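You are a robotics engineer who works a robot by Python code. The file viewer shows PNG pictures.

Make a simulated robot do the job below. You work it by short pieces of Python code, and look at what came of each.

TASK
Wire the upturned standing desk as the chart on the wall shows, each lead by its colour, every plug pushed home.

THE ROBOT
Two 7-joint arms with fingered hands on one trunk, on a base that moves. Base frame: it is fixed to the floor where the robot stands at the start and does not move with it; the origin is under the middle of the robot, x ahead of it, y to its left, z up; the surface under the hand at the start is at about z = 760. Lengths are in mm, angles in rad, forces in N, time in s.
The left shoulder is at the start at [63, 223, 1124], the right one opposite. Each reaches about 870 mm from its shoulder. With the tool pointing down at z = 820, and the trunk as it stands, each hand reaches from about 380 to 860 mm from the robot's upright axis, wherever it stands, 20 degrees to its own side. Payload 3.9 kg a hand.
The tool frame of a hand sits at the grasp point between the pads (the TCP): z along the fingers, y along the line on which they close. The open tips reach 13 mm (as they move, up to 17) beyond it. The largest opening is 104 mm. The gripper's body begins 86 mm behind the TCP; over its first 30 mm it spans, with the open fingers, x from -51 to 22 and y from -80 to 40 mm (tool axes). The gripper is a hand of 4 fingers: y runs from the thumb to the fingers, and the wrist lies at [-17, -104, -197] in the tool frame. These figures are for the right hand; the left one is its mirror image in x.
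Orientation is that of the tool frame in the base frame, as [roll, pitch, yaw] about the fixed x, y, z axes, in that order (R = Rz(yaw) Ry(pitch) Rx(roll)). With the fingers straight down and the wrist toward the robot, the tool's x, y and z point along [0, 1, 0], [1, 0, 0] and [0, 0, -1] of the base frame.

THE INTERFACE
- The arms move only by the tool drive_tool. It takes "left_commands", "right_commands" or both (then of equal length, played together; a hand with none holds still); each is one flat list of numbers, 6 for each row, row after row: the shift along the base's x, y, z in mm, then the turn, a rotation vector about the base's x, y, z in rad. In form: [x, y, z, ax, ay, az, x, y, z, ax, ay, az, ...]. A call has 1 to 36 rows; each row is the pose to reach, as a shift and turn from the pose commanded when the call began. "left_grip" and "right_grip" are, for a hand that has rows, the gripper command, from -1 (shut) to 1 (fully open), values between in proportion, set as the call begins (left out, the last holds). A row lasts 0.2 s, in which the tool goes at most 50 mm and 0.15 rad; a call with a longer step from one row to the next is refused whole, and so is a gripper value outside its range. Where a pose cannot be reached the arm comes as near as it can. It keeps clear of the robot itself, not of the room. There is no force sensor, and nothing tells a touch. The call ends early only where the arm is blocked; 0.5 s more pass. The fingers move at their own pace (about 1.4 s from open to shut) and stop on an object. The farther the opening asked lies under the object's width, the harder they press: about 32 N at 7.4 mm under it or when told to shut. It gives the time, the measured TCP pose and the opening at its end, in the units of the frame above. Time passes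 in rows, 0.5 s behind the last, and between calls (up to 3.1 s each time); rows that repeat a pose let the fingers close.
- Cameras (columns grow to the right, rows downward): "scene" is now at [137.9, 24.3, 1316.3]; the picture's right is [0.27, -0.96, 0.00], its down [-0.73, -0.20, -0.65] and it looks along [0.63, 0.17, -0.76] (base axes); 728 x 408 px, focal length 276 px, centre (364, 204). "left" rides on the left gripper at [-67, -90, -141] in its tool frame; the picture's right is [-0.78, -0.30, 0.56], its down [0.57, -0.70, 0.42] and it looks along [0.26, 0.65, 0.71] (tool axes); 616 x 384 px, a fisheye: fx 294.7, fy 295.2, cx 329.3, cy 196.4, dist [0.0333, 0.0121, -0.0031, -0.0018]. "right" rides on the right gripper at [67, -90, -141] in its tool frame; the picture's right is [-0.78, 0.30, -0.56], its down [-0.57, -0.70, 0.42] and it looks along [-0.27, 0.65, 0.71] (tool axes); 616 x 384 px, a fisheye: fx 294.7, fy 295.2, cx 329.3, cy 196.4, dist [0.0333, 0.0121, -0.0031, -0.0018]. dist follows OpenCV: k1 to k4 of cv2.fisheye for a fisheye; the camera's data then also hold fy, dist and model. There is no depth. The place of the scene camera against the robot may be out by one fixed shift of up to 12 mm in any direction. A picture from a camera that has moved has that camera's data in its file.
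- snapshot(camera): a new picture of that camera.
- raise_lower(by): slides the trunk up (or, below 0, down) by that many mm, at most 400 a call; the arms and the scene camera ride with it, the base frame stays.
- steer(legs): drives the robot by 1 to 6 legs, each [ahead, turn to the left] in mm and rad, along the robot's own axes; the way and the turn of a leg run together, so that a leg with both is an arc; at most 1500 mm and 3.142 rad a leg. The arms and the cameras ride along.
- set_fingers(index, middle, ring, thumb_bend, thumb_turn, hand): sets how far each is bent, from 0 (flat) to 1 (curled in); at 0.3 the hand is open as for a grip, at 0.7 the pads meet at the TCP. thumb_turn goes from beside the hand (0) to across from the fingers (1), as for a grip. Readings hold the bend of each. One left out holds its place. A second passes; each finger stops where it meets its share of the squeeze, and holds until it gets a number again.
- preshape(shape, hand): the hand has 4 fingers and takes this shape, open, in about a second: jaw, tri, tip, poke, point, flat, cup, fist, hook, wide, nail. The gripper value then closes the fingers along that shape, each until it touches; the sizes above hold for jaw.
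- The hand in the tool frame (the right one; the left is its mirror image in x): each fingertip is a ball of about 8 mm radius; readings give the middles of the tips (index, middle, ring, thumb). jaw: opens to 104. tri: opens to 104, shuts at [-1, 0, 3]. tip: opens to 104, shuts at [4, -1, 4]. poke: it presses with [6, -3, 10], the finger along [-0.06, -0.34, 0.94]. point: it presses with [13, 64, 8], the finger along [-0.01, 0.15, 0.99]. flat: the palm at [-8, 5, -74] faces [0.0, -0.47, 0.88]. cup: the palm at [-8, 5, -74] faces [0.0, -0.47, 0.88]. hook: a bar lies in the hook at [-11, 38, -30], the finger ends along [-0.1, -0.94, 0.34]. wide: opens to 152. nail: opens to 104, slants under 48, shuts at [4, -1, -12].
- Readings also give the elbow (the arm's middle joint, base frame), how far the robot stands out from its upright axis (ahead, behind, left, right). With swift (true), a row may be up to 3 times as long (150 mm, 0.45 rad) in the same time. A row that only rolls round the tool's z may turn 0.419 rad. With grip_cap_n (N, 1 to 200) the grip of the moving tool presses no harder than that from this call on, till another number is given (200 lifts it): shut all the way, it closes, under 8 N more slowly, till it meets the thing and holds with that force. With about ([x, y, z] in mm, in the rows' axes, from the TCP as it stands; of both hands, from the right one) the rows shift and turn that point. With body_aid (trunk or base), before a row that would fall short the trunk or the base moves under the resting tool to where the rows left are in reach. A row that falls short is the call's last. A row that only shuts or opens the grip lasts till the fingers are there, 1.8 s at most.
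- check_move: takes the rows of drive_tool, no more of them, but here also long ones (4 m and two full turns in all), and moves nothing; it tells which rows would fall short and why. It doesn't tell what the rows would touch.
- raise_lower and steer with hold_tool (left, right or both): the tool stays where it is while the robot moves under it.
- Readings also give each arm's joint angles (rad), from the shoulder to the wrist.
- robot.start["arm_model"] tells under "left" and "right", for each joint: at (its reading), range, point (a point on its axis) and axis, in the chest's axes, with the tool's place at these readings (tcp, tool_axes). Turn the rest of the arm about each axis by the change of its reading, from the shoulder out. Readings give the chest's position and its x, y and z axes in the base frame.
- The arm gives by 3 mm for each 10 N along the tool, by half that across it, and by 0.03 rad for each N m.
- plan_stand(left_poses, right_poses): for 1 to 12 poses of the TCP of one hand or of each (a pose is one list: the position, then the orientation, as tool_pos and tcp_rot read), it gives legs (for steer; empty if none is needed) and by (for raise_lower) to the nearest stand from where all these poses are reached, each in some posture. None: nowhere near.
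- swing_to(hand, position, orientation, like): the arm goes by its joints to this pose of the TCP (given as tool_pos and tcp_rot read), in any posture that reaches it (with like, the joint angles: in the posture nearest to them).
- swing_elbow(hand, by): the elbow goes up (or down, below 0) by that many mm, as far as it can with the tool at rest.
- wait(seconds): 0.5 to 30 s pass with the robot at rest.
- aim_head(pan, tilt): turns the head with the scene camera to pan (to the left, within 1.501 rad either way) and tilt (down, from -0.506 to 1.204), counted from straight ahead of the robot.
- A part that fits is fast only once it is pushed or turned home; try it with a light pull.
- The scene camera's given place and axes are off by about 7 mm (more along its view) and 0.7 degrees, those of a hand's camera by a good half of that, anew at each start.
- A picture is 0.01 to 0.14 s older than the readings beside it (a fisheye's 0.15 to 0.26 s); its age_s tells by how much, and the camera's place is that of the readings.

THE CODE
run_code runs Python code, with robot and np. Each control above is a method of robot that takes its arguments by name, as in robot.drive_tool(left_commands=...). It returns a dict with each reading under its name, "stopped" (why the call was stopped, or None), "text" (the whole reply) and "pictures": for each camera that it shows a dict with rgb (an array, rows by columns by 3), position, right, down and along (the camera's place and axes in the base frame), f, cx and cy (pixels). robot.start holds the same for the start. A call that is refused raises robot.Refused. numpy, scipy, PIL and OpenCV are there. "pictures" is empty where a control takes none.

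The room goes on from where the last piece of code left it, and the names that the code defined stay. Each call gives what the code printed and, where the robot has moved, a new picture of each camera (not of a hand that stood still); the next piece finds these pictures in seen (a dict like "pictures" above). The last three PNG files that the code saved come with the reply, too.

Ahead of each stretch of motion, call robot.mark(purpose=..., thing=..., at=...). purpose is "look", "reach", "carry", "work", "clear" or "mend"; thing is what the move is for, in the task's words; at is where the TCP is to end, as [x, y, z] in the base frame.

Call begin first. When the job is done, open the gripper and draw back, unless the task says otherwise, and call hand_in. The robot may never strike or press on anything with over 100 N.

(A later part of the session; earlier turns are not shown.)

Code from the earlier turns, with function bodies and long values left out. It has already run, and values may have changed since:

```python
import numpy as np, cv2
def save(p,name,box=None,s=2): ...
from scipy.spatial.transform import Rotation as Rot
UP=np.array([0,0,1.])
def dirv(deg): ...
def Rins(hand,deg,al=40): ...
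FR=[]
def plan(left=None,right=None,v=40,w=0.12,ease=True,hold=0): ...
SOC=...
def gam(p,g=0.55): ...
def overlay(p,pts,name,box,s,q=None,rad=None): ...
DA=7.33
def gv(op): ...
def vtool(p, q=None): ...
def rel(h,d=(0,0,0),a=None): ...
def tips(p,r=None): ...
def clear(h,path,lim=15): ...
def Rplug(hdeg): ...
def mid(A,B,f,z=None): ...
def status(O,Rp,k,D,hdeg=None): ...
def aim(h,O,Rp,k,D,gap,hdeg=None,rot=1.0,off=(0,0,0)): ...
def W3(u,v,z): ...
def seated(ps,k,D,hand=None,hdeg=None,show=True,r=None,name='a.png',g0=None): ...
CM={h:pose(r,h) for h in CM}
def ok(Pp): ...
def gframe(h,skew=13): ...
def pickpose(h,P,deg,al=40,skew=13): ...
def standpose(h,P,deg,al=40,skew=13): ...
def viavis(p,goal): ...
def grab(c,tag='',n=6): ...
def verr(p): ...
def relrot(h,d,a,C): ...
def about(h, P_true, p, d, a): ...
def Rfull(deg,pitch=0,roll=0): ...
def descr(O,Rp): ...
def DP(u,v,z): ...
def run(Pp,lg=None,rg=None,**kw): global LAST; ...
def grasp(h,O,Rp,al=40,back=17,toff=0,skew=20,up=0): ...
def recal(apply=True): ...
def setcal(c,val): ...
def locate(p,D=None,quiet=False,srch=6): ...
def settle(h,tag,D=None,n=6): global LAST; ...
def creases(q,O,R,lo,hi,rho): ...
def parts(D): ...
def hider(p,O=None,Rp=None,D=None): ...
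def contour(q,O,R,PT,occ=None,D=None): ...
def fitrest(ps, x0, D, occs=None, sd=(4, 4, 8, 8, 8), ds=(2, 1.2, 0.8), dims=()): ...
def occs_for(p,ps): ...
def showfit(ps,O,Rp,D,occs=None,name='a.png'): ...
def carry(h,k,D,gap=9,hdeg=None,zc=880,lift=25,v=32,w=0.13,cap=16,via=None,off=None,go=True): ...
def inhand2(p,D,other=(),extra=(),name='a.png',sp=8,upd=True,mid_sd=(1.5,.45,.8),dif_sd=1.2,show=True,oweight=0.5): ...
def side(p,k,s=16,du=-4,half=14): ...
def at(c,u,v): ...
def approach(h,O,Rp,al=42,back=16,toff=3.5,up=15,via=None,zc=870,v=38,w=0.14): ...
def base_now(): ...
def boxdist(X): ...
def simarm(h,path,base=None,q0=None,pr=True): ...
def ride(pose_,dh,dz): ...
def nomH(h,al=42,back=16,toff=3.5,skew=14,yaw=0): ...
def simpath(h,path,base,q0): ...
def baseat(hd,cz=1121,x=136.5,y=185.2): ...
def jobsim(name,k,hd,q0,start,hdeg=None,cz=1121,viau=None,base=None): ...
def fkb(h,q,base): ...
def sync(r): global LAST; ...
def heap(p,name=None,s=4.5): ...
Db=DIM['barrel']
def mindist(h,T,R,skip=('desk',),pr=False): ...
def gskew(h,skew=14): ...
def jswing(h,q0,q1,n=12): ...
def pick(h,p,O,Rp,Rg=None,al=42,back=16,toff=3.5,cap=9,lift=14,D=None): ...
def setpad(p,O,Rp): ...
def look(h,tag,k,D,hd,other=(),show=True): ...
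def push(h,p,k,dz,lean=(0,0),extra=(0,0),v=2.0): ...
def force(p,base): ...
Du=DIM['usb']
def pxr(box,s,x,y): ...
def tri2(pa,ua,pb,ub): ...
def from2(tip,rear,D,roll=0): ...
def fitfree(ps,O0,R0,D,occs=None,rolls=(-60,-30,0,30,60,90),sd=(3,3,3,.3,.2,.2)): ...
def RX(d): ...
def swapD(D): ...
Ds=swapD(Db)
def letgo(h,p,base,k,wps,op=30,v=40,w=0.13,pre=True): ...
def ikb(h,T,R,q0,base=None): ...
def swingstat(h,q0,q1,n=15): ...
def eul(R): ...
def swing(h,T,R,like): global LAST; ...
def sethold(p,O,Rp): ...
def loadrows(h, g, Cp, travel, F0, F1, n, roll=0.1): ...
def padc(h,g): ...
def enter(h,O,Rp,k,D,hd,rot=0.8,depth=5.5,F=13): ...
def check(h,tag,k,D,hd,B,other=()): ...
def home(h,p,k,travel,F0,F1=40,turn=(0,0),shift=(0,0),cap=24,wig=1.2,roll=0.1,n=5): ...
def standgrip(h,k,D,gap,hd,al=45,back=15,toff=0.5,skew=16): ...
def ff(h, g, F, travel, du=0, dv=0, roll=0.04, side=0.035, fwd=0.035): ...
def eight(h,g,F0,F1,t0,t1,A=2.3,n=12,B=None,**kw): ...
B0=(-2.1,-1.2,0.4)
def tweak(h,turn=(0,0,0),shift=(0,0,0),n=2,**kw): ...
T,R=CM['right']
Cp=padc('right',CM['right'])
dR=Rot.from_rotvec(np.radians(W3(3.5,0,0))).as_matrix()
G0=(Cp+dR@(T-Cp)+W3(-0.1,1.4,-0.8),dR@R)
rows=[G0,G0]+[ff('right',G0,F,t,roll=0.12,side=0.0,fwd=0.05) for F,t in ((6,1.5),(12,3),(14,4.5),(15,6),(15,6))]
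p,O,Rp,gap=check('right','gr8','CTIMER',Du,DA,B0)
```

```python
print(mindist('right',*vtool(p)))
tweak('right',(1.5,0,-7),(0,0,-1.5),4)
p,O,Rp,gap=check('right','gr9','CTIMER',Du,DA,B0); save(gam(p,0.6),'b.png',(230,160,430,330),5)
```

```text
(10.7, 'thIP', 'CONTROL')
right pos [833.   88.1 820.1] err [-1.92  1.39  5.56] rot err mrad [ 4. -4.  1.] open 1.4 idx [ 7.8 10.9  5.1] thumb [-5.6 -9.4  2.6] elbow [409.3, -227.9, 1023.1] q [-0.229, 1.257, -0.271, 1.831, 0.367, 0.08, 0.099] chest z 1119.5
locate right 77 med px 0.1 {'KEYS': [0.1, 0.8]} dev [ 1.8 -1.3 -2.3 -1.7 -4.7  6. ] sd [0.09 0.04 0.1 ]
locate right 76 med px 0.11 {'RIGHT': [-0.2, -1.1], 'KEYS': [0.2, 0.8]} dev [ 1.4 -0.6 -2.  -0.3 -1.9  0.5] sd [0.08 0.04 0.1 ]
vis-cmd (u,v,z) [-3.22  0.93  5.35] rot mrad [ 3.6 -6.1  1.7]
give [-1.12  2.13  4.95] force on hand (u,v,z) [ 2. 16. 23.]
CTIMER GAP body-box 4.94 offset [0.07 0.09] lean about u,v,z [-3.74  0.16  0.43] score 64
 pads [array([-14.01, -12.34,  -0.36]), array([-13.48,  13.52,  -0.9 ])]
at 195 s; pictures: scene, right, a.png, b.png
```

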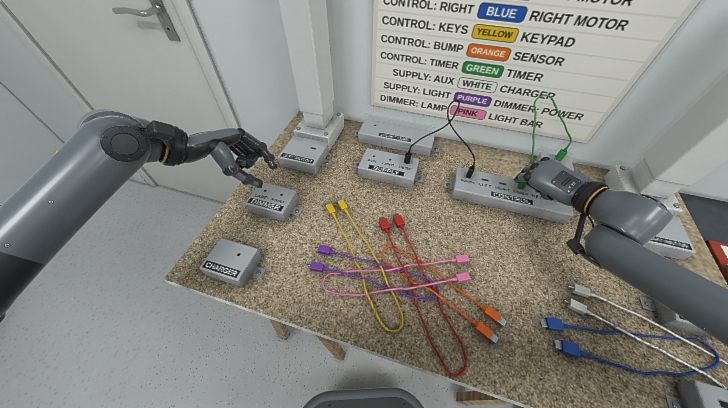

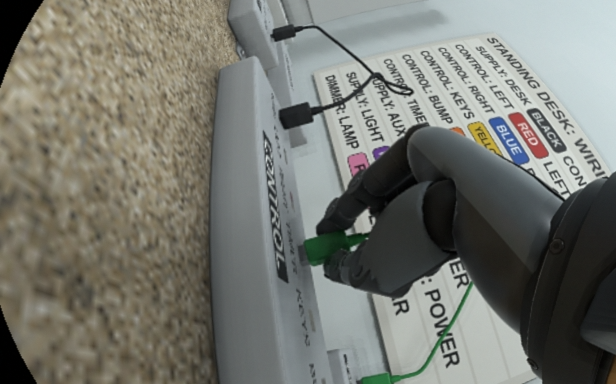

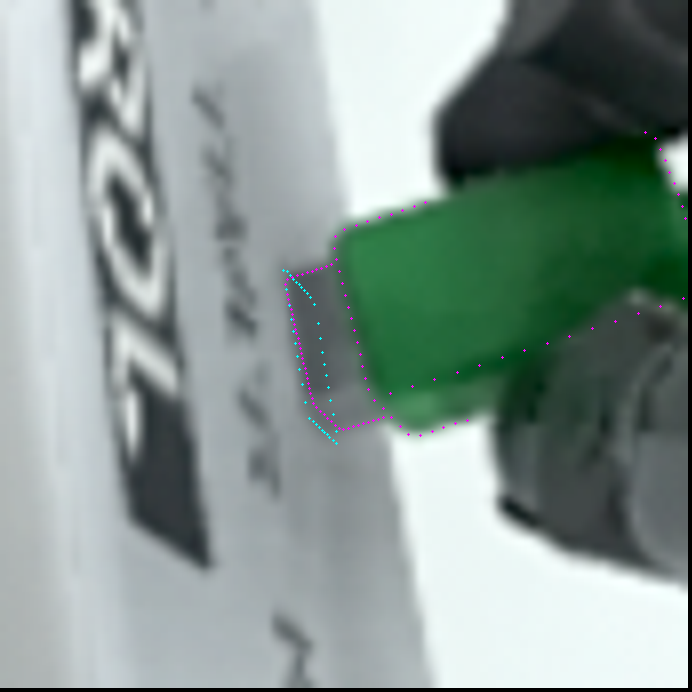

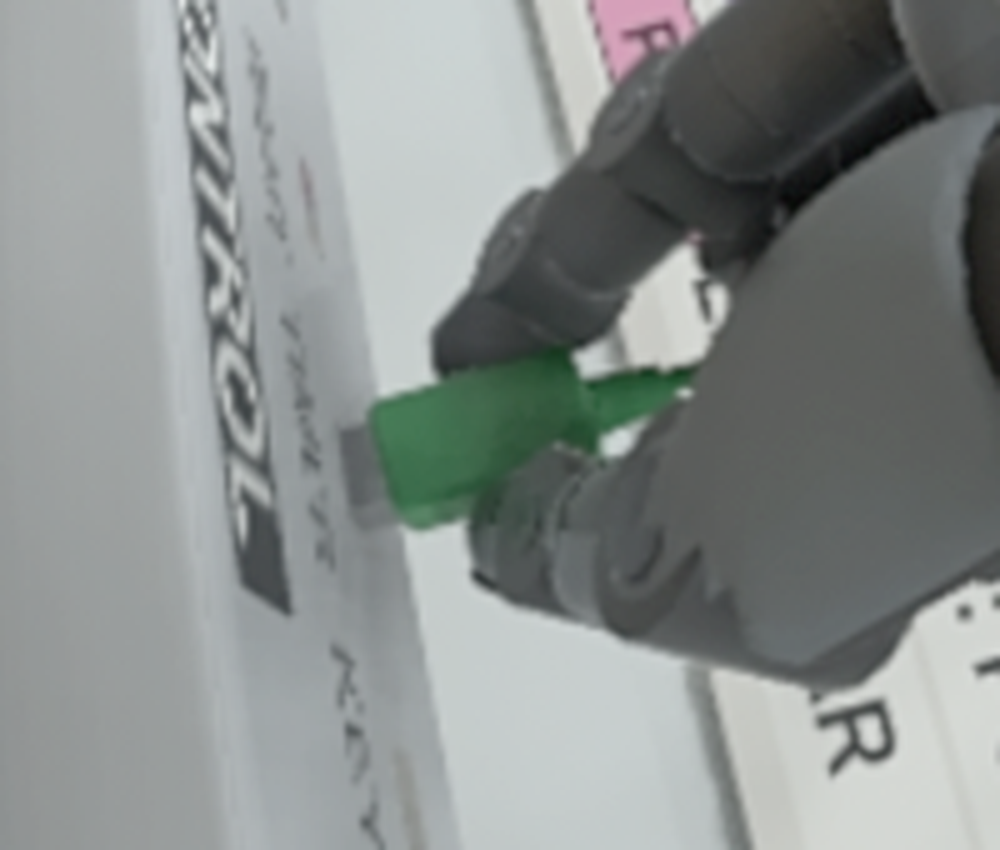

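```python
def idxpose(h,k,zc,hd=DA,al=48,skew=12,side=10.3,fwd=0,tipv=(8.5,16.5,4.5)):
    sg=1 if h=='right' else -1; R=grasp(h,SOC[k],Rplug(hd),al,15,0,skew)[1]
    X=SOC[k]+UP*zc+dirv(hd+90)*sg*side+dirv(hd)*fwd; return X-R@(np.array(tipv)*[sg,1,1]),R
T,R=vtool(p); d=T-p['cm'][0]-W3(*B0); g=rel('right',d*1.2)
run({'right':[g]})
h1=idxpose('right','CTIMER',5+27.2+6.1+3.5); h1=(h1[0]-W3(*B0),h1[1])
m=mid(CM['right'],h1,0.8); m=(np.r_[CM['right'][0][:2],m[0][2]+1],m[1])
Pp=plan(right=[m,h1],v=7,w=0.06,hold=1); Pp['right']=[CM['right']]+Pp['right']; print(len(Pp['right'])); clear('right',Pp['right'],10); assert ok(Pp)
run(Pp,rg=gv(19))
p,O,Rp,gap=check('right','gr10','CTIMER',Du,DA,B0); overlay(gam(p,0.6),[tips(p)[0]],'b.png',(200,160,400,330),5,rad=7)
```

```text
right pos [833.2  88.5 821.2] err [-0.06 -0.57  0.72] rot err mrad [ 0. -2. -1.] open 0.9 idx [ 7.8 10.9  5.1] thumb [ -6.2 -10.6   1.8] elbow [409.4, -229.3, 1023.1] q [-0.234, 1.258, -0.264, 1.843, 0.365, 0.066, 0.103] chest z 1118.9
10
clear right [(9.2, ('thIP', 'CONTROL'), 0)]
right pos [837.6  83.3 845.6] err [ 0.97  1.81 -0.39] rot err mrad [-4. -0. -1.] open 22.1 idx [ 7.4 16.5  3.7] thumb [  0.1 -19.4   2.2] elbow [454.7, -225.2, 1130.1] q [0.012, 1.665, -0.593, 1.864, 0.379, 0.131, 0.188] chest z 1119.0
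locate right 94 med px 0.1 {'LEFT': [-0.1, -0.4], 'RIGHT': [0.0, -0.2], 'KEYS': [0.1, 0.1], 'BUMP': [0.1, 0.2]} dev [-1.4 -1.6 -4.2 14.8  1.6 -7.5] sd [0.09 0.05 0.1 ]
locate right 95 med px 0.09 {'LEFT': [-0.0, -0.3], 'RIGHT': [-0.0, -0.2], 'KEYS': [-0.0, 0.1], 'BUMP': [-0.0, 0.3]} dev [-0.  -3.1 -2.1  1.3 -0.8 -0.8] sd [0.09 0.05 0.09]
vis-cmd (u,v,z) [-1.88 -1.25  0.48] rot mrad [-2.1 -1.6 -1.9]
give [ 0.22 -0.05  0.08] force on hand (u,v,z) [ 1. -0.  1.]
CTIMER GAP body-box 5.09 offset [-0.    0.08] lean about u,v,z [-1.31 -0.16  0.31] score 65
 pads [array([-38.27,  -8.92,  -0.7 ]), array([-37.59,  27.73,   0.08])]
at 200 s; pictures: scene, right, a.png, b.png
```

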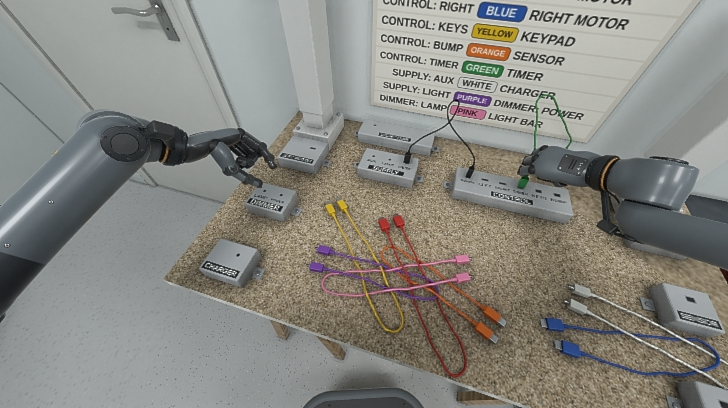

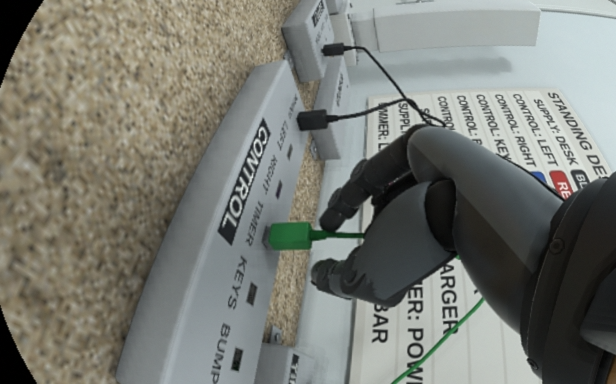

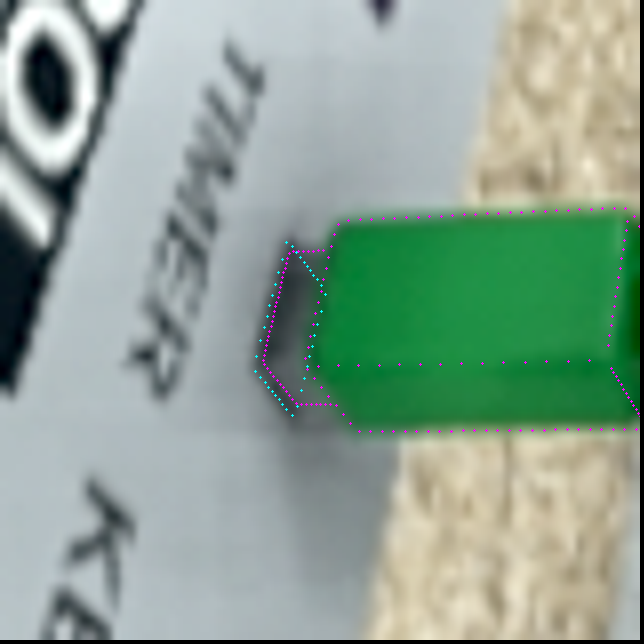

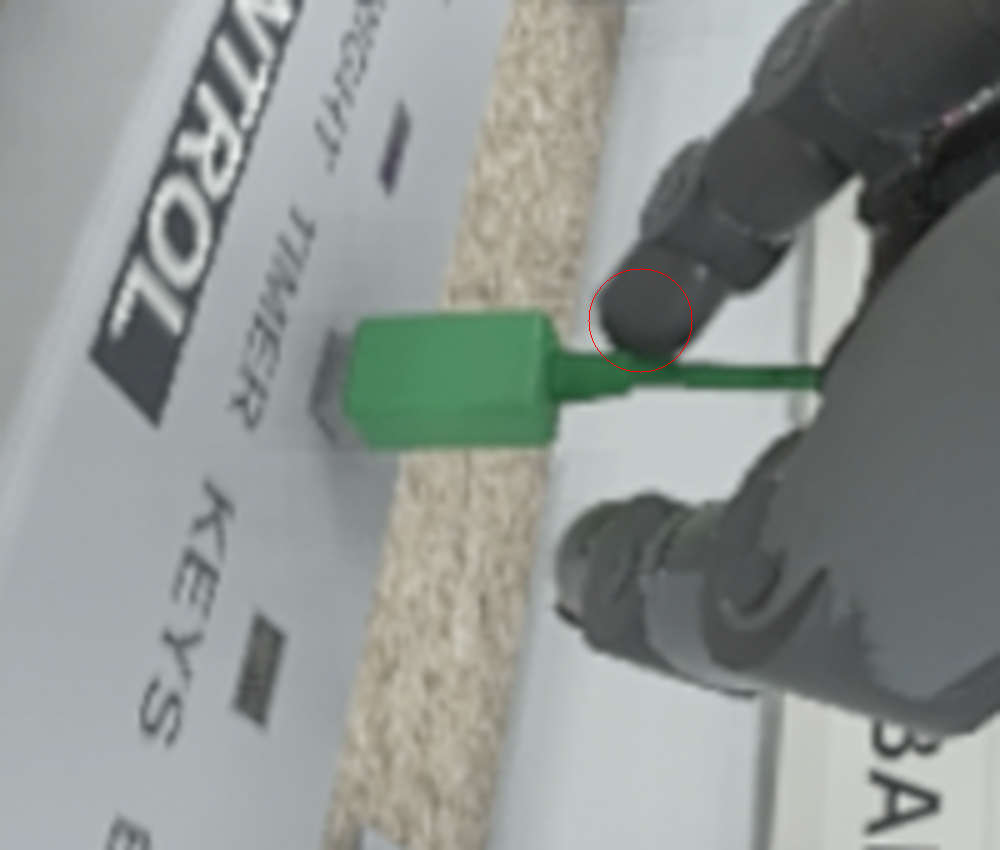

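```python
save(gam(p,0.6),'c.png',(225,270,275,380),9)
def pressrows(h,g,hd,touch,F,extra=0,n=4,side=0.036,fwd=0.05,F0=0,c=0.235):
    sg=1 if h=='right' else -1; T,R=g; rows=[(T-UP*touch,R)] if touch else []
    for i in range(1,n+1):
        dF=(F-F0)*i/n; rows.append((T-UP*(touch+c*dF+extra*i/n)+dirv(hd)*fwd*dF-dirv(hd+90)*sg*side*dF,R))
    return rows
g=rel('right',W3(-0.5,-0.3,-2.5))
rows=[g]+pressrows('right',g,DA,3.0,30); rows+=[rows[-1]]
run({'right':rows})
p,O,Rp,gap=check('right','gr11','CTIMER',Du,DA,B0); overlay(gam(p,0.6),[tips(p)[0]],'b.png',(200,160,400,330),5,rad=7)
```

```text
right pos [836.6  82.1 837.1] err [-1.2   1.85  3.66] rot err mrad [ 5. -5.  2.] open 22.3 idx [ 7.4 16.5  3.7] thumb [  0.1 -19.4   2.2] elbow [454.4, -220.5, 1121.4] q [0.016, 1.63, -0.602, 1.847, 0.368, 0.134, 0.173] chest z 1119.0
locate right 93 med px 0.1 {'LEFT': [-0.1, -0.4], 'RIGHT': [0.0, -0.3], 'KEYS': [-0.0, 0.1], 'BUMP': [-0.0, 0.4]} dev [-0.5 -2.8 -1.7 -1.6 -1.7  0.1] sd [0.08 0.05 0.09]
vis-cmd (u,v,z) [-3.03  0.72  4.88] rot mrad [ 2.2 -5.4  0.2]
give [-0.93  1.92  4.48] force on hand (u,v,z) [ 2. 13. 20.]
CTIMER GAP body-box 5.16 offset [-0.03  0.11] lean about u,v,z [-1.6  -0.14  0.18] score 66
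 pads [array([-30.19,  -9.51,  -0.5 ]), array([-29.17,  27.14,   0.12])]
at 201 s; pictures: scene, right, c.png, a.png, b.png
```

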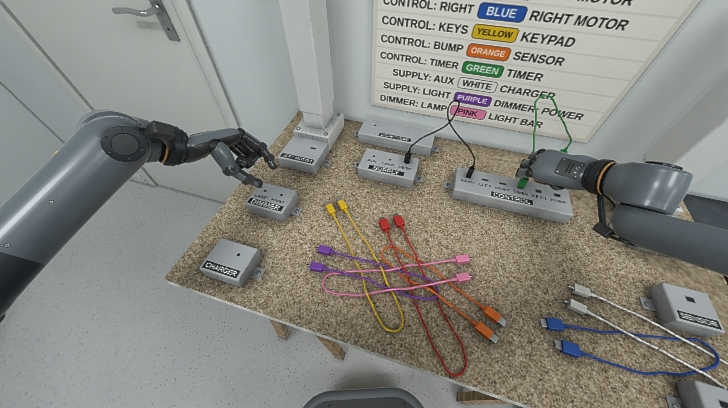

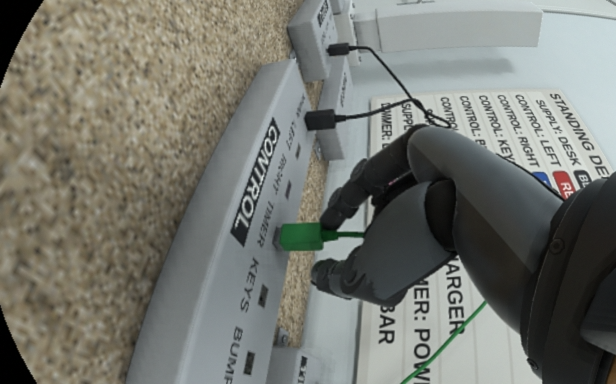

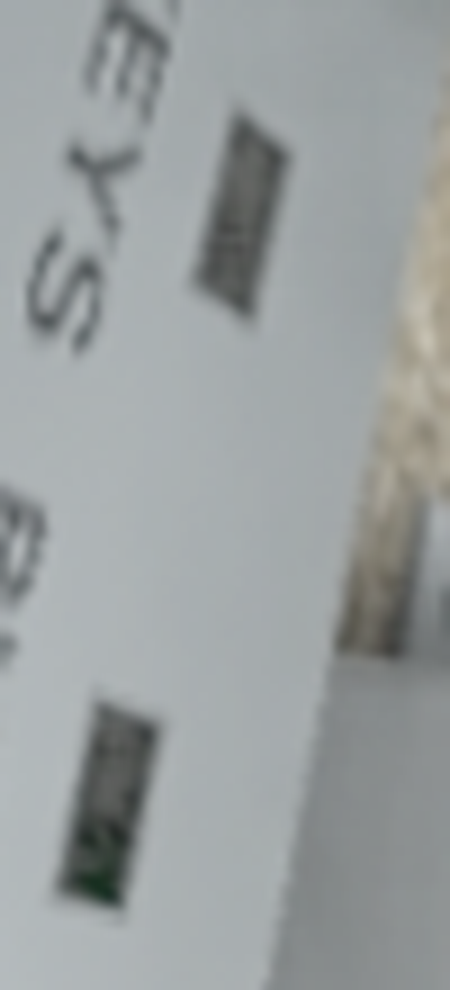

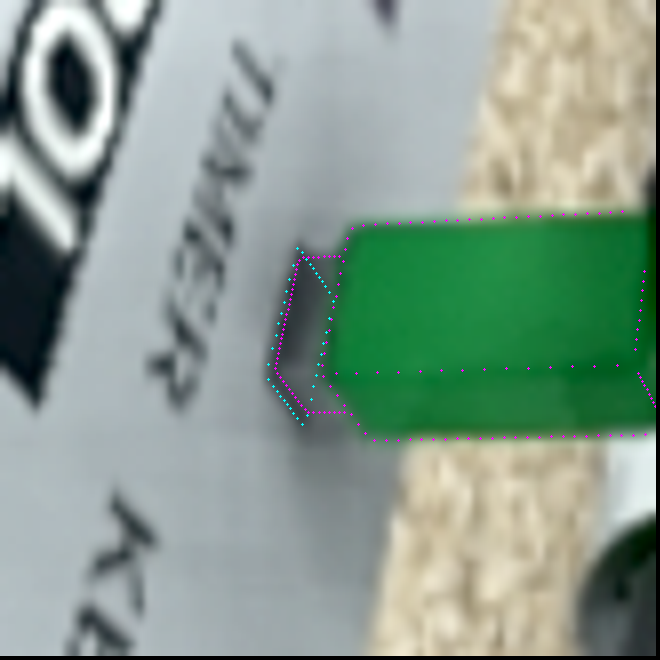

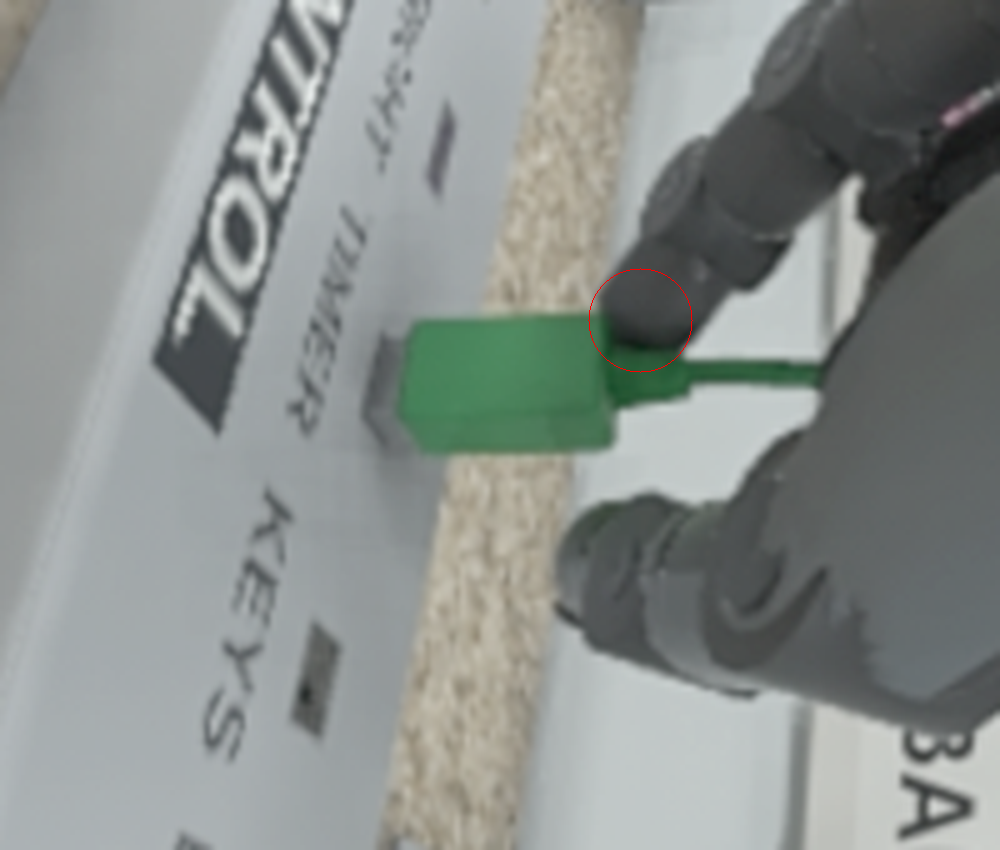

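```python
Rr=[x for x in FR if x['cam']=='right' and x['tag'] in ('gr1','gr5','gr9','gr10','gr11') and 'fn' in x and np.abs(x['dev'][3:]).max()<5]
ll=locate(grab('left','gr11',8))
for x in Rr:
    print(x['tag']); seated([x],'POWER',Ds,show=False); seated([x],'DESK',Db,show=False)
seated([Rr[-1],ll],'POWER',Ds,name='a.png'); seated([Rr[-1],ll],'DESK',Db,name='b.png')
seated([Rr[-1],ll],'CTIMER',Du,'right',name='c.png')
```

```text
locate left 269 med px 0.07 2 dev [ 0.3 -0.2 -0.8  0.2  2.   0.6] sd [0.15 0.12 0.2 ]
gr1
POWER GAP body-box 0.44 offset [-0.06  0.04] lean about u,v,z [ 0.71  1.32 -2.77] score 73
DESK GAP body-box 3.23 offset [ 0.1  -0.04] lean about u,v,z [ 1.76  1.75 -4.36] score 73
gr5
POWER GAP body-box 0.52 offset [0.01 0.06] lean about u,v,z [ 0.66  0.99 -2.12] score 76
DESK GAP body-box 3.42 offset [0.09 0.02] lean about u,v,z [ 1.69  1.94 -2.37] score 71
gr9
POWER GAP body-box 0.46 offset [-0.04  0.06] lean about u,v,z [1.   0.79 4.1 ] score 78
DESK GAP body-box 3.46 offset [ 0.03 -0.02] lean about u,v,z [ 2.16  1.69 -4.67] score 74
gr10
POWER GAP body-box 0.57 offset [-0.03  0.06] lean about u,v,z [ 1.3   0.18 -2.82] score 68
DESK GAP body-box 3.20 offset [ 0.11 -0.04] lean about u,v,z [ 1.99  1.69 -2.76] score 72
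gr11
POWER GAP body-box 0.66 offset [-0.02  0.04] lean about u,v,z [ 0.92  0.21 -3.6 ] score 70
DESK GAP body-box 3.29 offset [ 0.12 -0.05] lean about u,v,z [ 1.23  1.59 -3.56] score 71
POWER GAP body-box 0.76 offset [-0.03 -0.02] lean about u,v,z [ 1.64 -0.38 -0.95] score 71
DESK GAP body-box 3.33 offset [ 0.07 -0.09] lean about u,v,z [ 0.98  1.71 -3.11] score 70
CTIMER GAP body-box 4.90 offset [0.06 0.14] lean about u,v,z [-2.63  1.7   0.56] score 62
 pads [array([-30.61,  -8.84,   0.65]), array([-28.91,  27.78,   1.49])]
at 201 s; pictures: a.png, b.png, c.png
```

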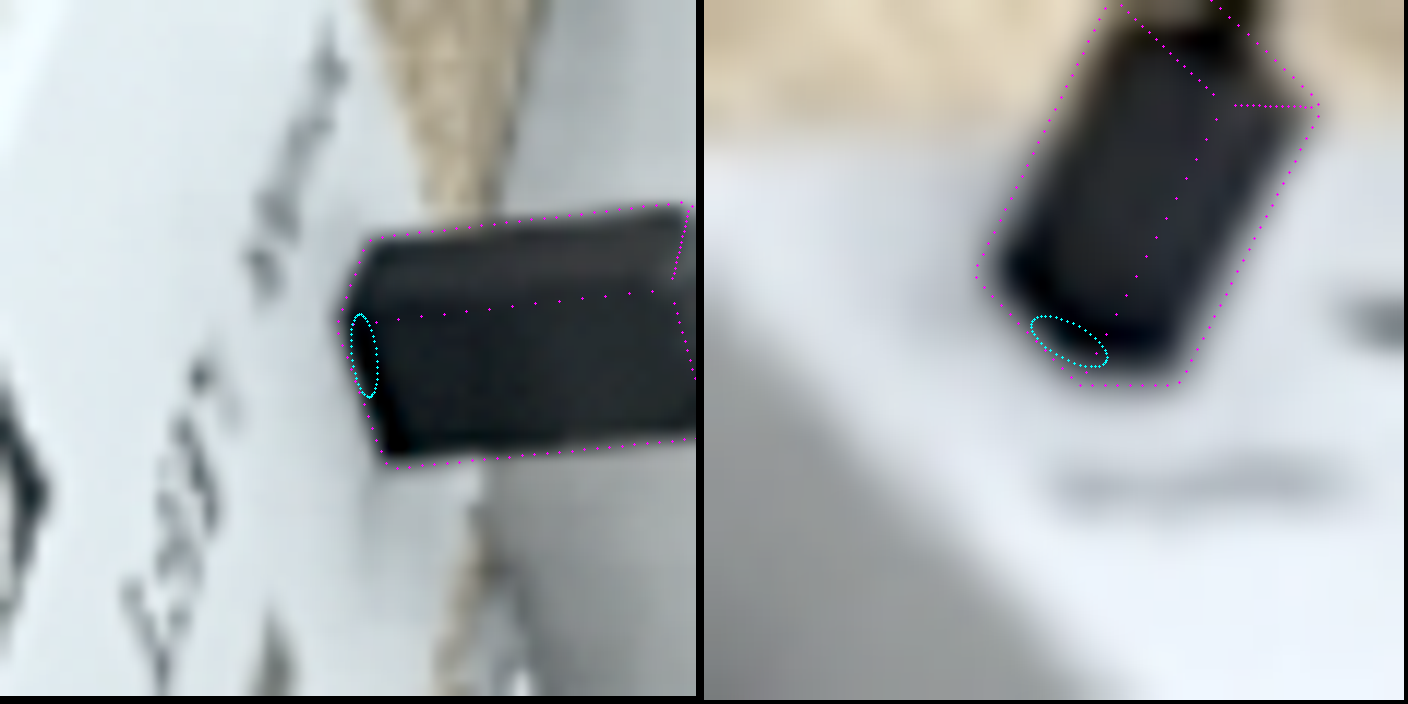

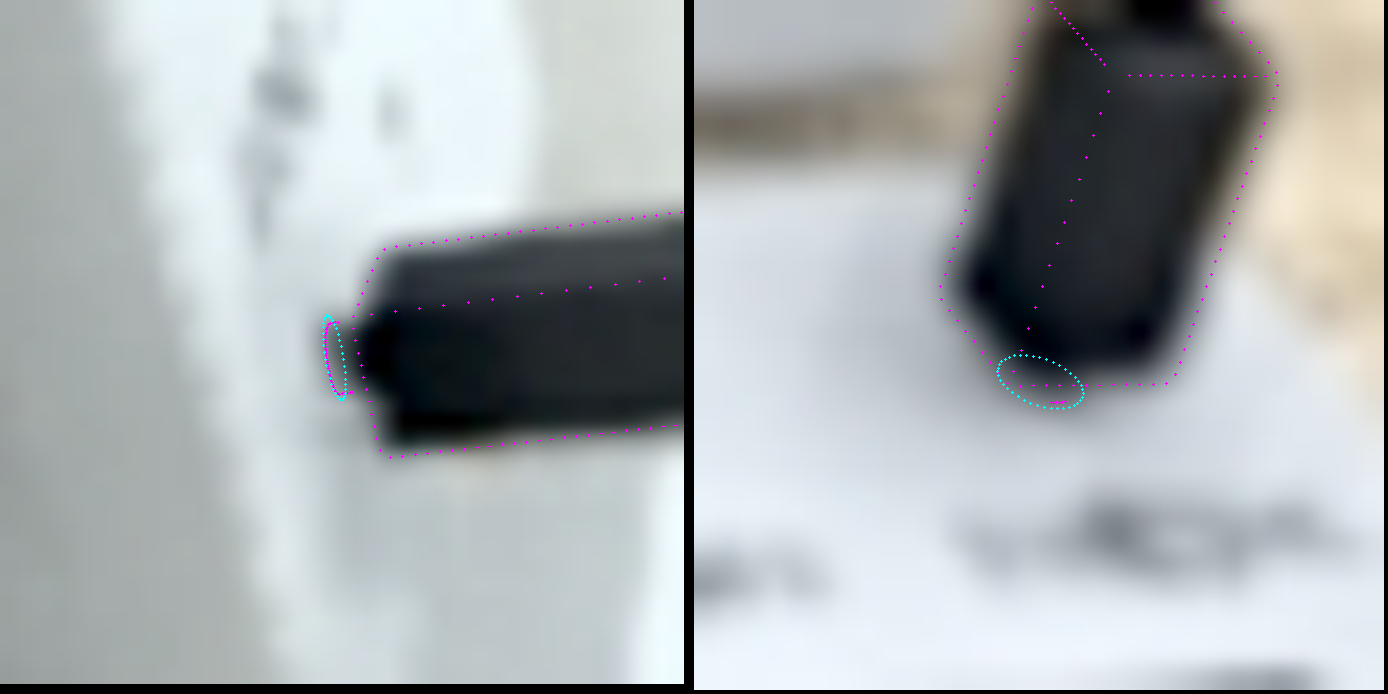

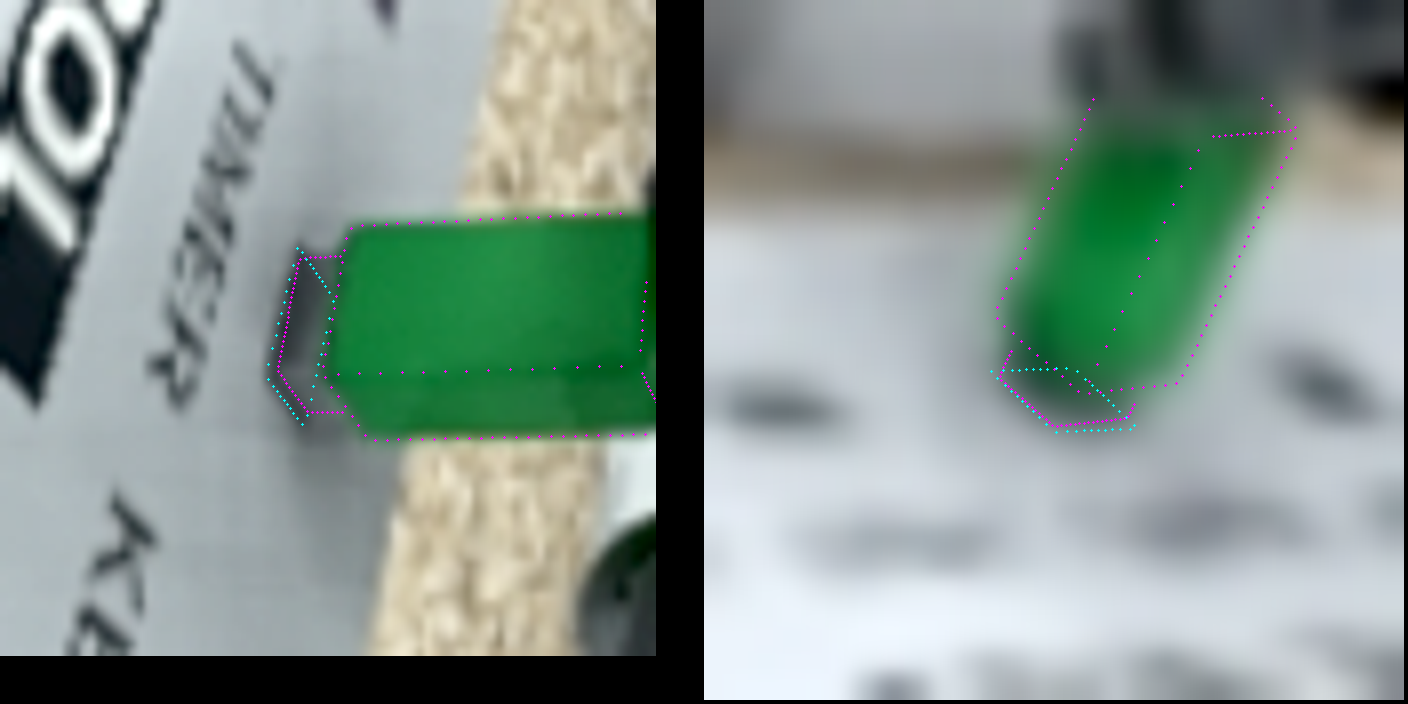

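```python
g=rel('right',W3(-1.2,0.2,3.2)); g2=rel('right',W3(-2.3,0.2,3.6))
run({'right':[g,g2,g2]})
p,O,Rp,gap=check('right','gr12','CTIMER',Du,DA,B0,['left']); seated([p],'CTIMER',Du,'right',show=False)
```

```text
right pos [834.9  82.3 838. ] err [-0.59  2.15  0.96] rot err mrad [ 0. -4. -2.] open 20.9 idx [ 7.7 17.5  5.1] thumb [  0.1 -19.4   2.2] elbow [452.4, -222.4, 1123.3] q [-0.003, 1.639, -0.583, 1.855, 0.372, 0.131, 0.173] chest z 1119.8
locate right 95 med px 0.1 {'LEFT': [-0.0, -0.3], 'RIGHT': [0.0, -0.3], 'KEYS': [-0.1, 0.1], 'BUMP': [-0.0, 0.3]} dev [-0.  -2.5 -2.1  0.6 -1.6  0. ] sd [0.08 0.05 0.09]
vis-cmd (u,v,z) [-1.74  0.22  2.02] rot mrad [ 1.4 -4.2 -1.1]
give [0.36 1.42 1.62] force on hand (u,v,z) [ 4. 10.  9.]
CTIMER GAP body-box 4.72 offset [0.06 0.06] lean about u,v,z [-2.3   1.42  0.64] score 62
 pads [array([-30.43,  -9.92,   0.58]), array([-29.97,  27.82,   2.41])]
CTIMER GAP body-box 5.06 offset [0.   0.02] lean about u,v,z [-1.06 -0.48  0.1 ] score 66
 pads [array([-29.87, -10.71,  -0.54]), array([-30.28,  27.04,   0.93])]
at 202 s; pictures: scene, a.png
```

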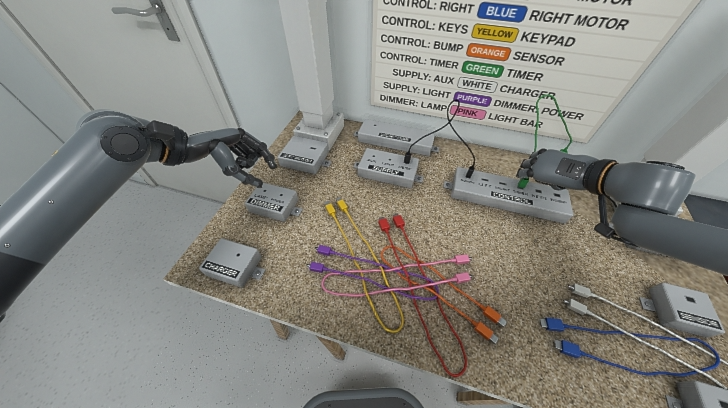

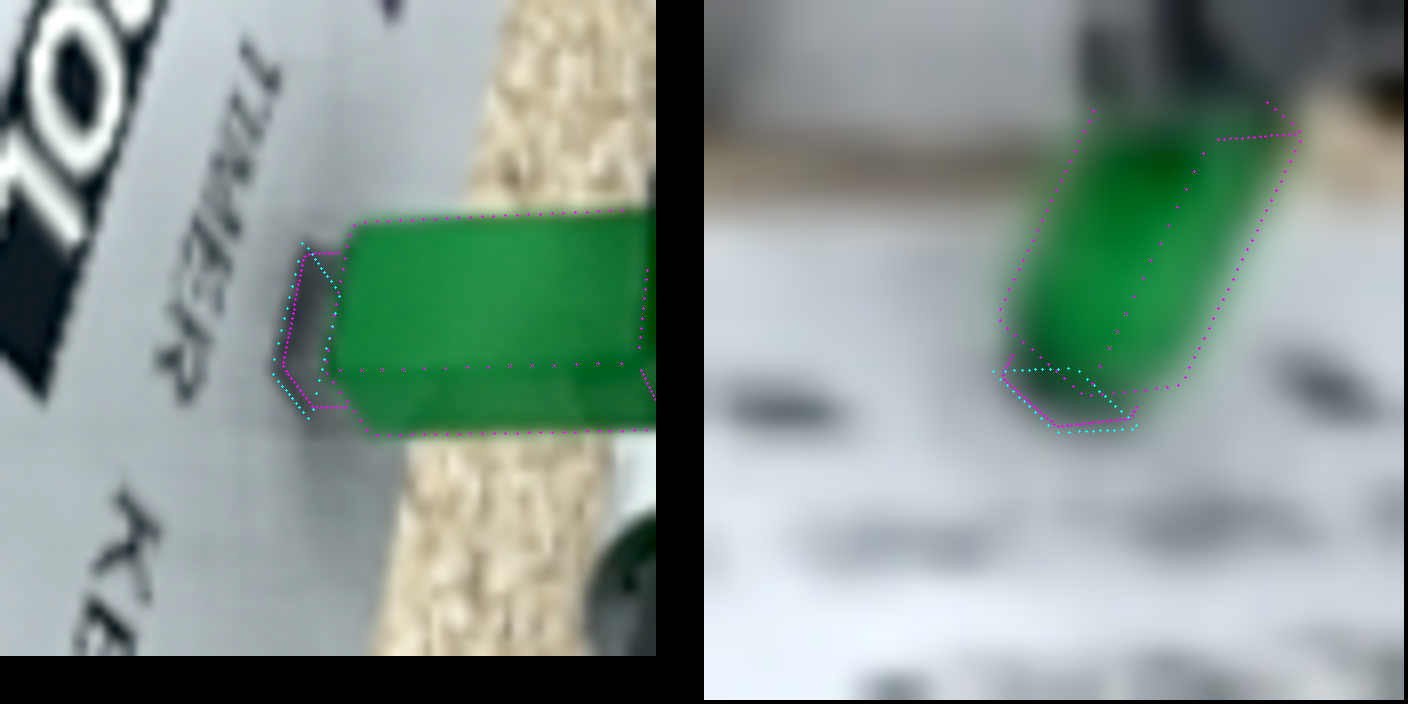

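```python
T0,R0=CM['right']
rows=[(T0+W3(2.2*f,0.2*f,-9.2*f),R0) for f in (0.3,0.55,0.8,1,1,1)]
run({'right':rows})
p,O,Rp,gap=check('right','gr13','CTIMER',Du,DA,B0); overlay(gam(p,0.6),[tips(p)[0]],'b.png',(200,160,400,330),5,rad=7)
```

```text
right pos [837.4  81.9 828.3] err [-0.25  1.27  0.46] rot err mrad [-0. -2. -2.] open 20.2 idx [ 7.7 17.5  5.1] thumb [  0.1 -19.4   2.2] elbow [456.8, -221.6, 1115.7] q [0.031, 1.609, -0.627, 1.831, 0.36, 0.133, 0.166] chest z 1119.8
locate right 85 med px 0.1 {'LEFT': [-0.0, -0.4], 'RIGHT': [0.0, -0.1], 'KEYS': [0.0, 0.0], 'BUMP': [-0.0, 0.3]} dev [-0.4 -2.1 -2.6  0.2 -1.  -0.4] sd [0.08 0.04 0.09]
vis-cmd (u,v,z) [-1.82 -0.32  0.26] rot mrad [-1.  -1.6 -1.7]
give [ 0.28  0.88 -0.14] force on hand (u,v,z) [ 1.  6. -0.]
CTIMER GAP body-box 4.73 offset [ 0.16 -0.24] lean about u,v,z [ 3.88  1.99 -0.39] score 66
 pads [array([-18.24, -12.86,  -1.29]), array([-21.94,  24.73,  -0.04])]
at 204 s; pictures: scene, right, a.png, b.png
```

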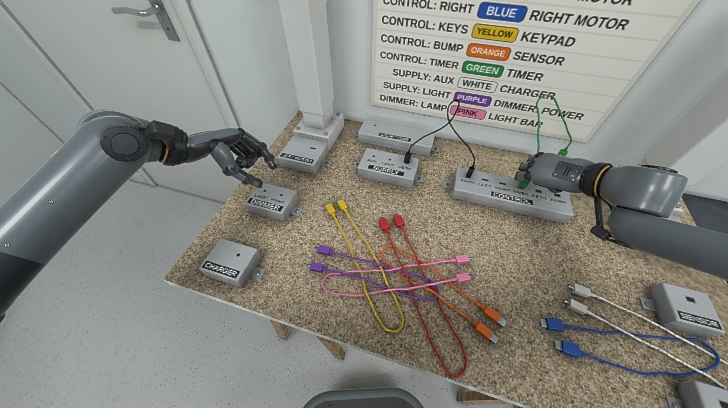

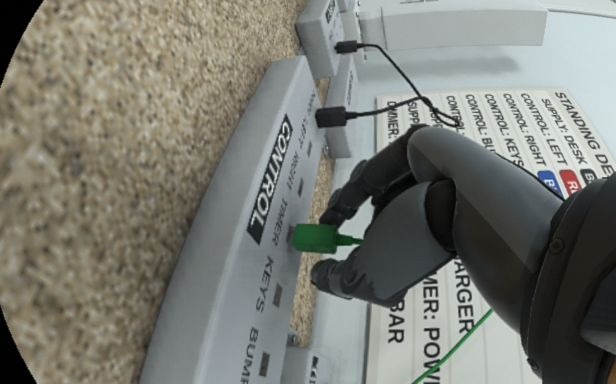

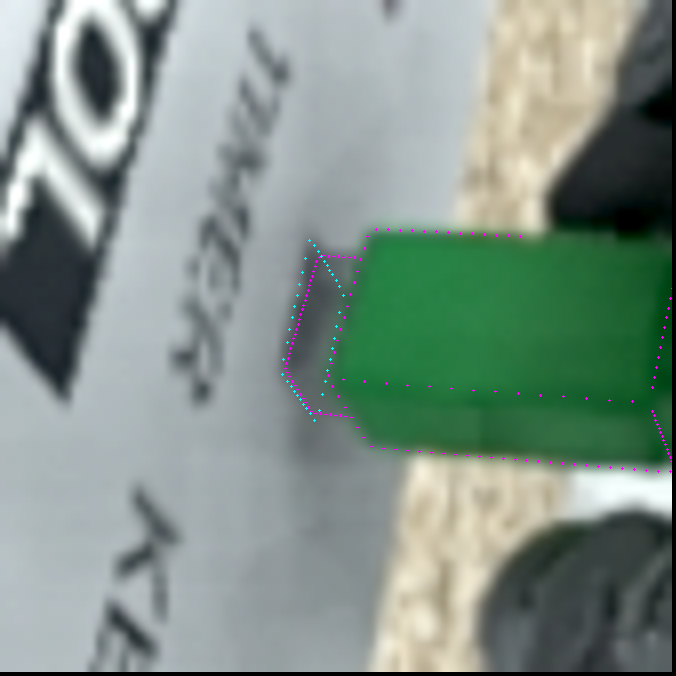

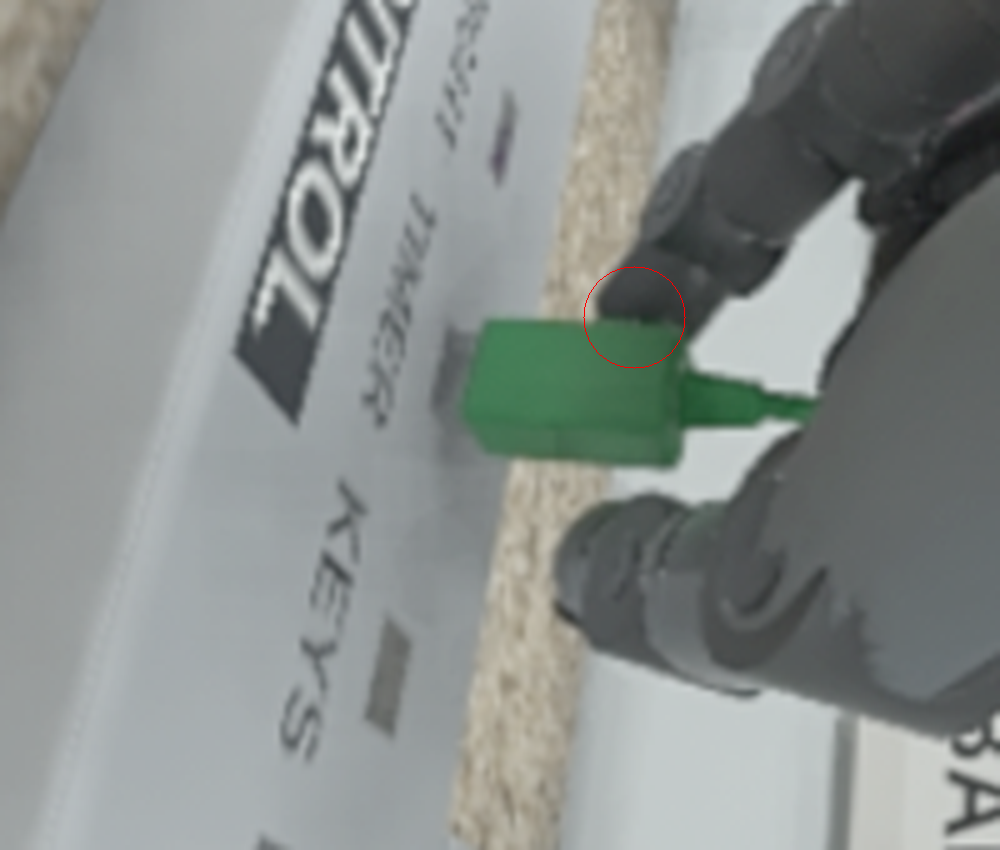

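```python
def toppose(h,k,zc,hd=DA,al=82,yaw=8,c=(3.5,-0.8,3.3)):
    sg=1 if h=='right' else -1; R=Rins(h,hd+sg*yaw,al); return SOC[k]+UP*zc-R@(np.array(c)*[sg,1,1]),R
tp=toppose('right','CTIMER',4.8+27.2+6+4); tp=(tp[0]-W3(*B0)+W3(0.5,-1,0),tp[1])
a=rel('right',W3(0,2,10)); m=mid(CM['right'],tp,0.35); m=(np.r_[m[0][:2],tp[0][2]+2],m[1])
Pp=plan(right=[a,m,tp],v=8,w=0.1,hold=1); print(len(Pp['right'])); clear('right',Pp['right'],10); simarm('right',Pp['right']); assert ok(Pp)
run(Pp)
p,O,Rp,gap=check('right','gr14','CTIMER',Du,DA,B0); overlay(gam(p,0.6),[tips(p)[0],tips(p)[3]],'b.png',(200,160,400,330),5,rad=6)
```

```text
11
clear right []
right fail [] margin 0.67 worst (90, 'fore', 'colR', 8) end q [ 1.11  1.44 -1.59  1.14 -0.49  1.08  1.23] elbow [ 548. -135. 1143.]
right pos [838.1  88.8 843.6] err [ 0.11 -0.87 -0.13] rot err mrad [-1.  2. -1.] open 22.4 idx [ 7.9 16.   4.5] thumb [  0.1 -19.4   2.2] elbow [547.4, -135.6, 1137.3] q [1.089, 1.442, -1.55, 1.134, -0.506, 1.084, 1.243] chest z 1119.8
locate right 280 med px 0.16 {'KEYS': [0.0, 0.2], 'BUMP': [-0.0, 0.4]} dev [ -1.6  -2.3  -1.6   5.1 -10.8  -5.3] sd [0.09 0.05 0.07]
locate right 288 med px 0.16 {'KEYS': [-0.0, 0.2], 'BUMP': [-0.1, 0.4]} dev [ 0.3 -2.7 -0.2 -0.4  0.3 -0.4] sd [0.09 0.05 0.07]
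vis-cmd (u,v,z) [-3.07 -2.26  0.68] rot mrad [-0.9  2.9 -1.7]
give [-0.97 -1.06  0.28] force on hand (u,v,z) [-6. -7.  0.]
CTIMER GAP body-box 3.18 offset [ 0.14 -0.1 ] lean about u,v,z [ 1.98  2.67 -0.75] score 59
 pads [array([-36.43, -15.38,   9.15]), array([-41.53,  18.36,  -3.31])]
at 207 s; pictures: scene, right, a.png, b.png
```

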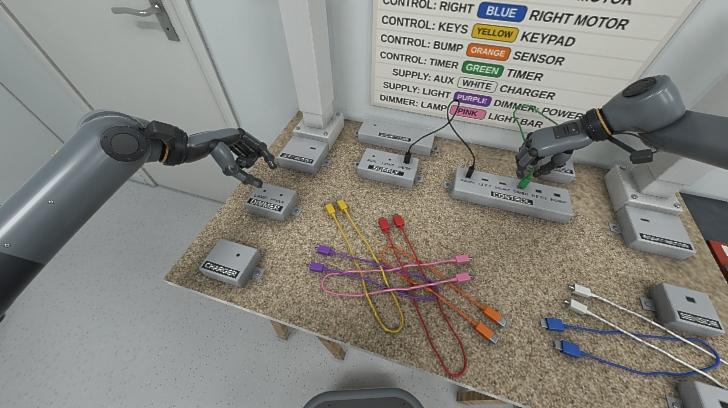

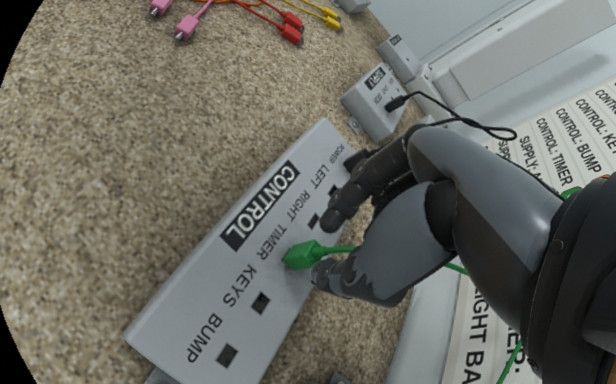

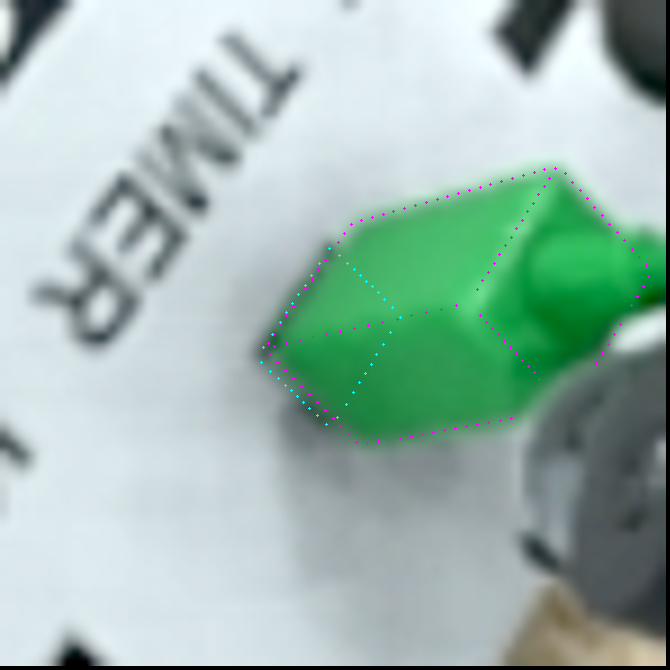

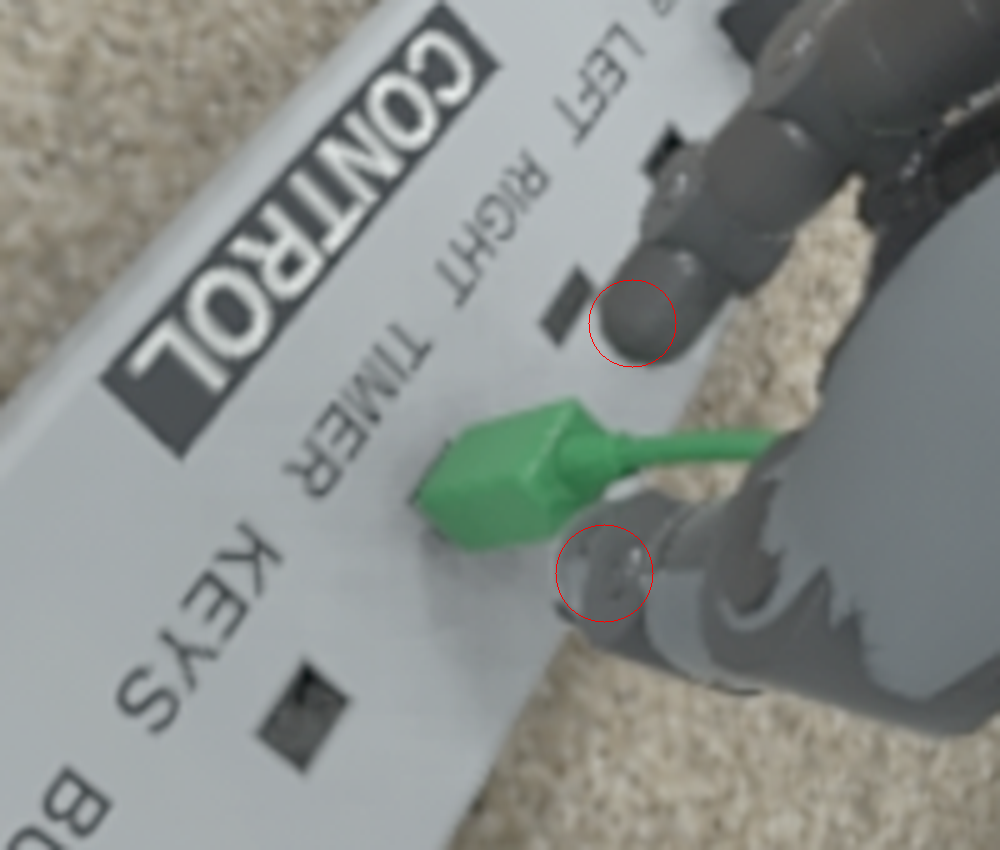

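```python
B0=(-3.05,-2.25,0.7)
g=rel('right',W3(0.3,1.6,-1)); run({'right':[g,g]},rg=-1,grip_cap_n=12)
rows=[(g[0]-UP*d,g[1]) for d in (2,5,8,10.5,12,12)]
run({'right':rows})
p,O,Rp,gap=check('right','gr15','CTIMER',Du,DA,B0,['left','scene']); overlay(gam(p,0.6),[tips(p)[0],tips(p)[3]],'b.png',(200,160,400,330),5,rad=6)
```

```text
right pos [837.7  91.5 842.3] err [-0.38  0.2  -0.43] rot err mrad [-1.  2. -3.] open 10.9 idx [ 8.1 10.4  4.2] thumb [ -0.3 -13.5   2.7] elbow [548.0, -134.4, 1136.9] q [1.089, 1.436, -1.55, 1.136, -0.508, 1.079, 1.246] chest z 1119.8
right pos [838.   94.  839.1] err [-0.08  2.7   8.37] rot err mrad [ 8. -3. -3.] open 2.4 idx [6.8 1.  2.6] thumb [ -0.1 -13.9   1.4] elbow [549.8, -133.6, 1136.4] q [1.079, 1.426, -1.546, 1.127, -0.497, 1.073, 1.236] chest z 1118.7
locate right 275 med px 0.16 {'LEFT': [-0.0, -0.3], 'RIGHT': [0.0, -0.0], 'KEYS': [0.0, 0.2], 'BUMP': [-0.1, 0.5]} dev [-0.2 -2.6  0.9 -0.5 -0.5  0.1] sd [0.09 0.05 0.07]
vis-cmd (u,v,z) [-2.95  0.91  9.34] rot mrad [ 5.9 -0.7 -3.2]
give [0.1  3.16 8.64] force on hand (u,v,z) [ 5. 22. 30.]
CTIMER GAP body-box 2.81 offset [ 0.07 -0.08] lean about u,v,z [ 1.93  1.08 -0.06] score 63
 pads [array([-35.12,  -5.42,   4.42]), array([-37.83,   8.36,  -4.18])]
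at 209 s; pictures: scene, right, a.png, b.png
```

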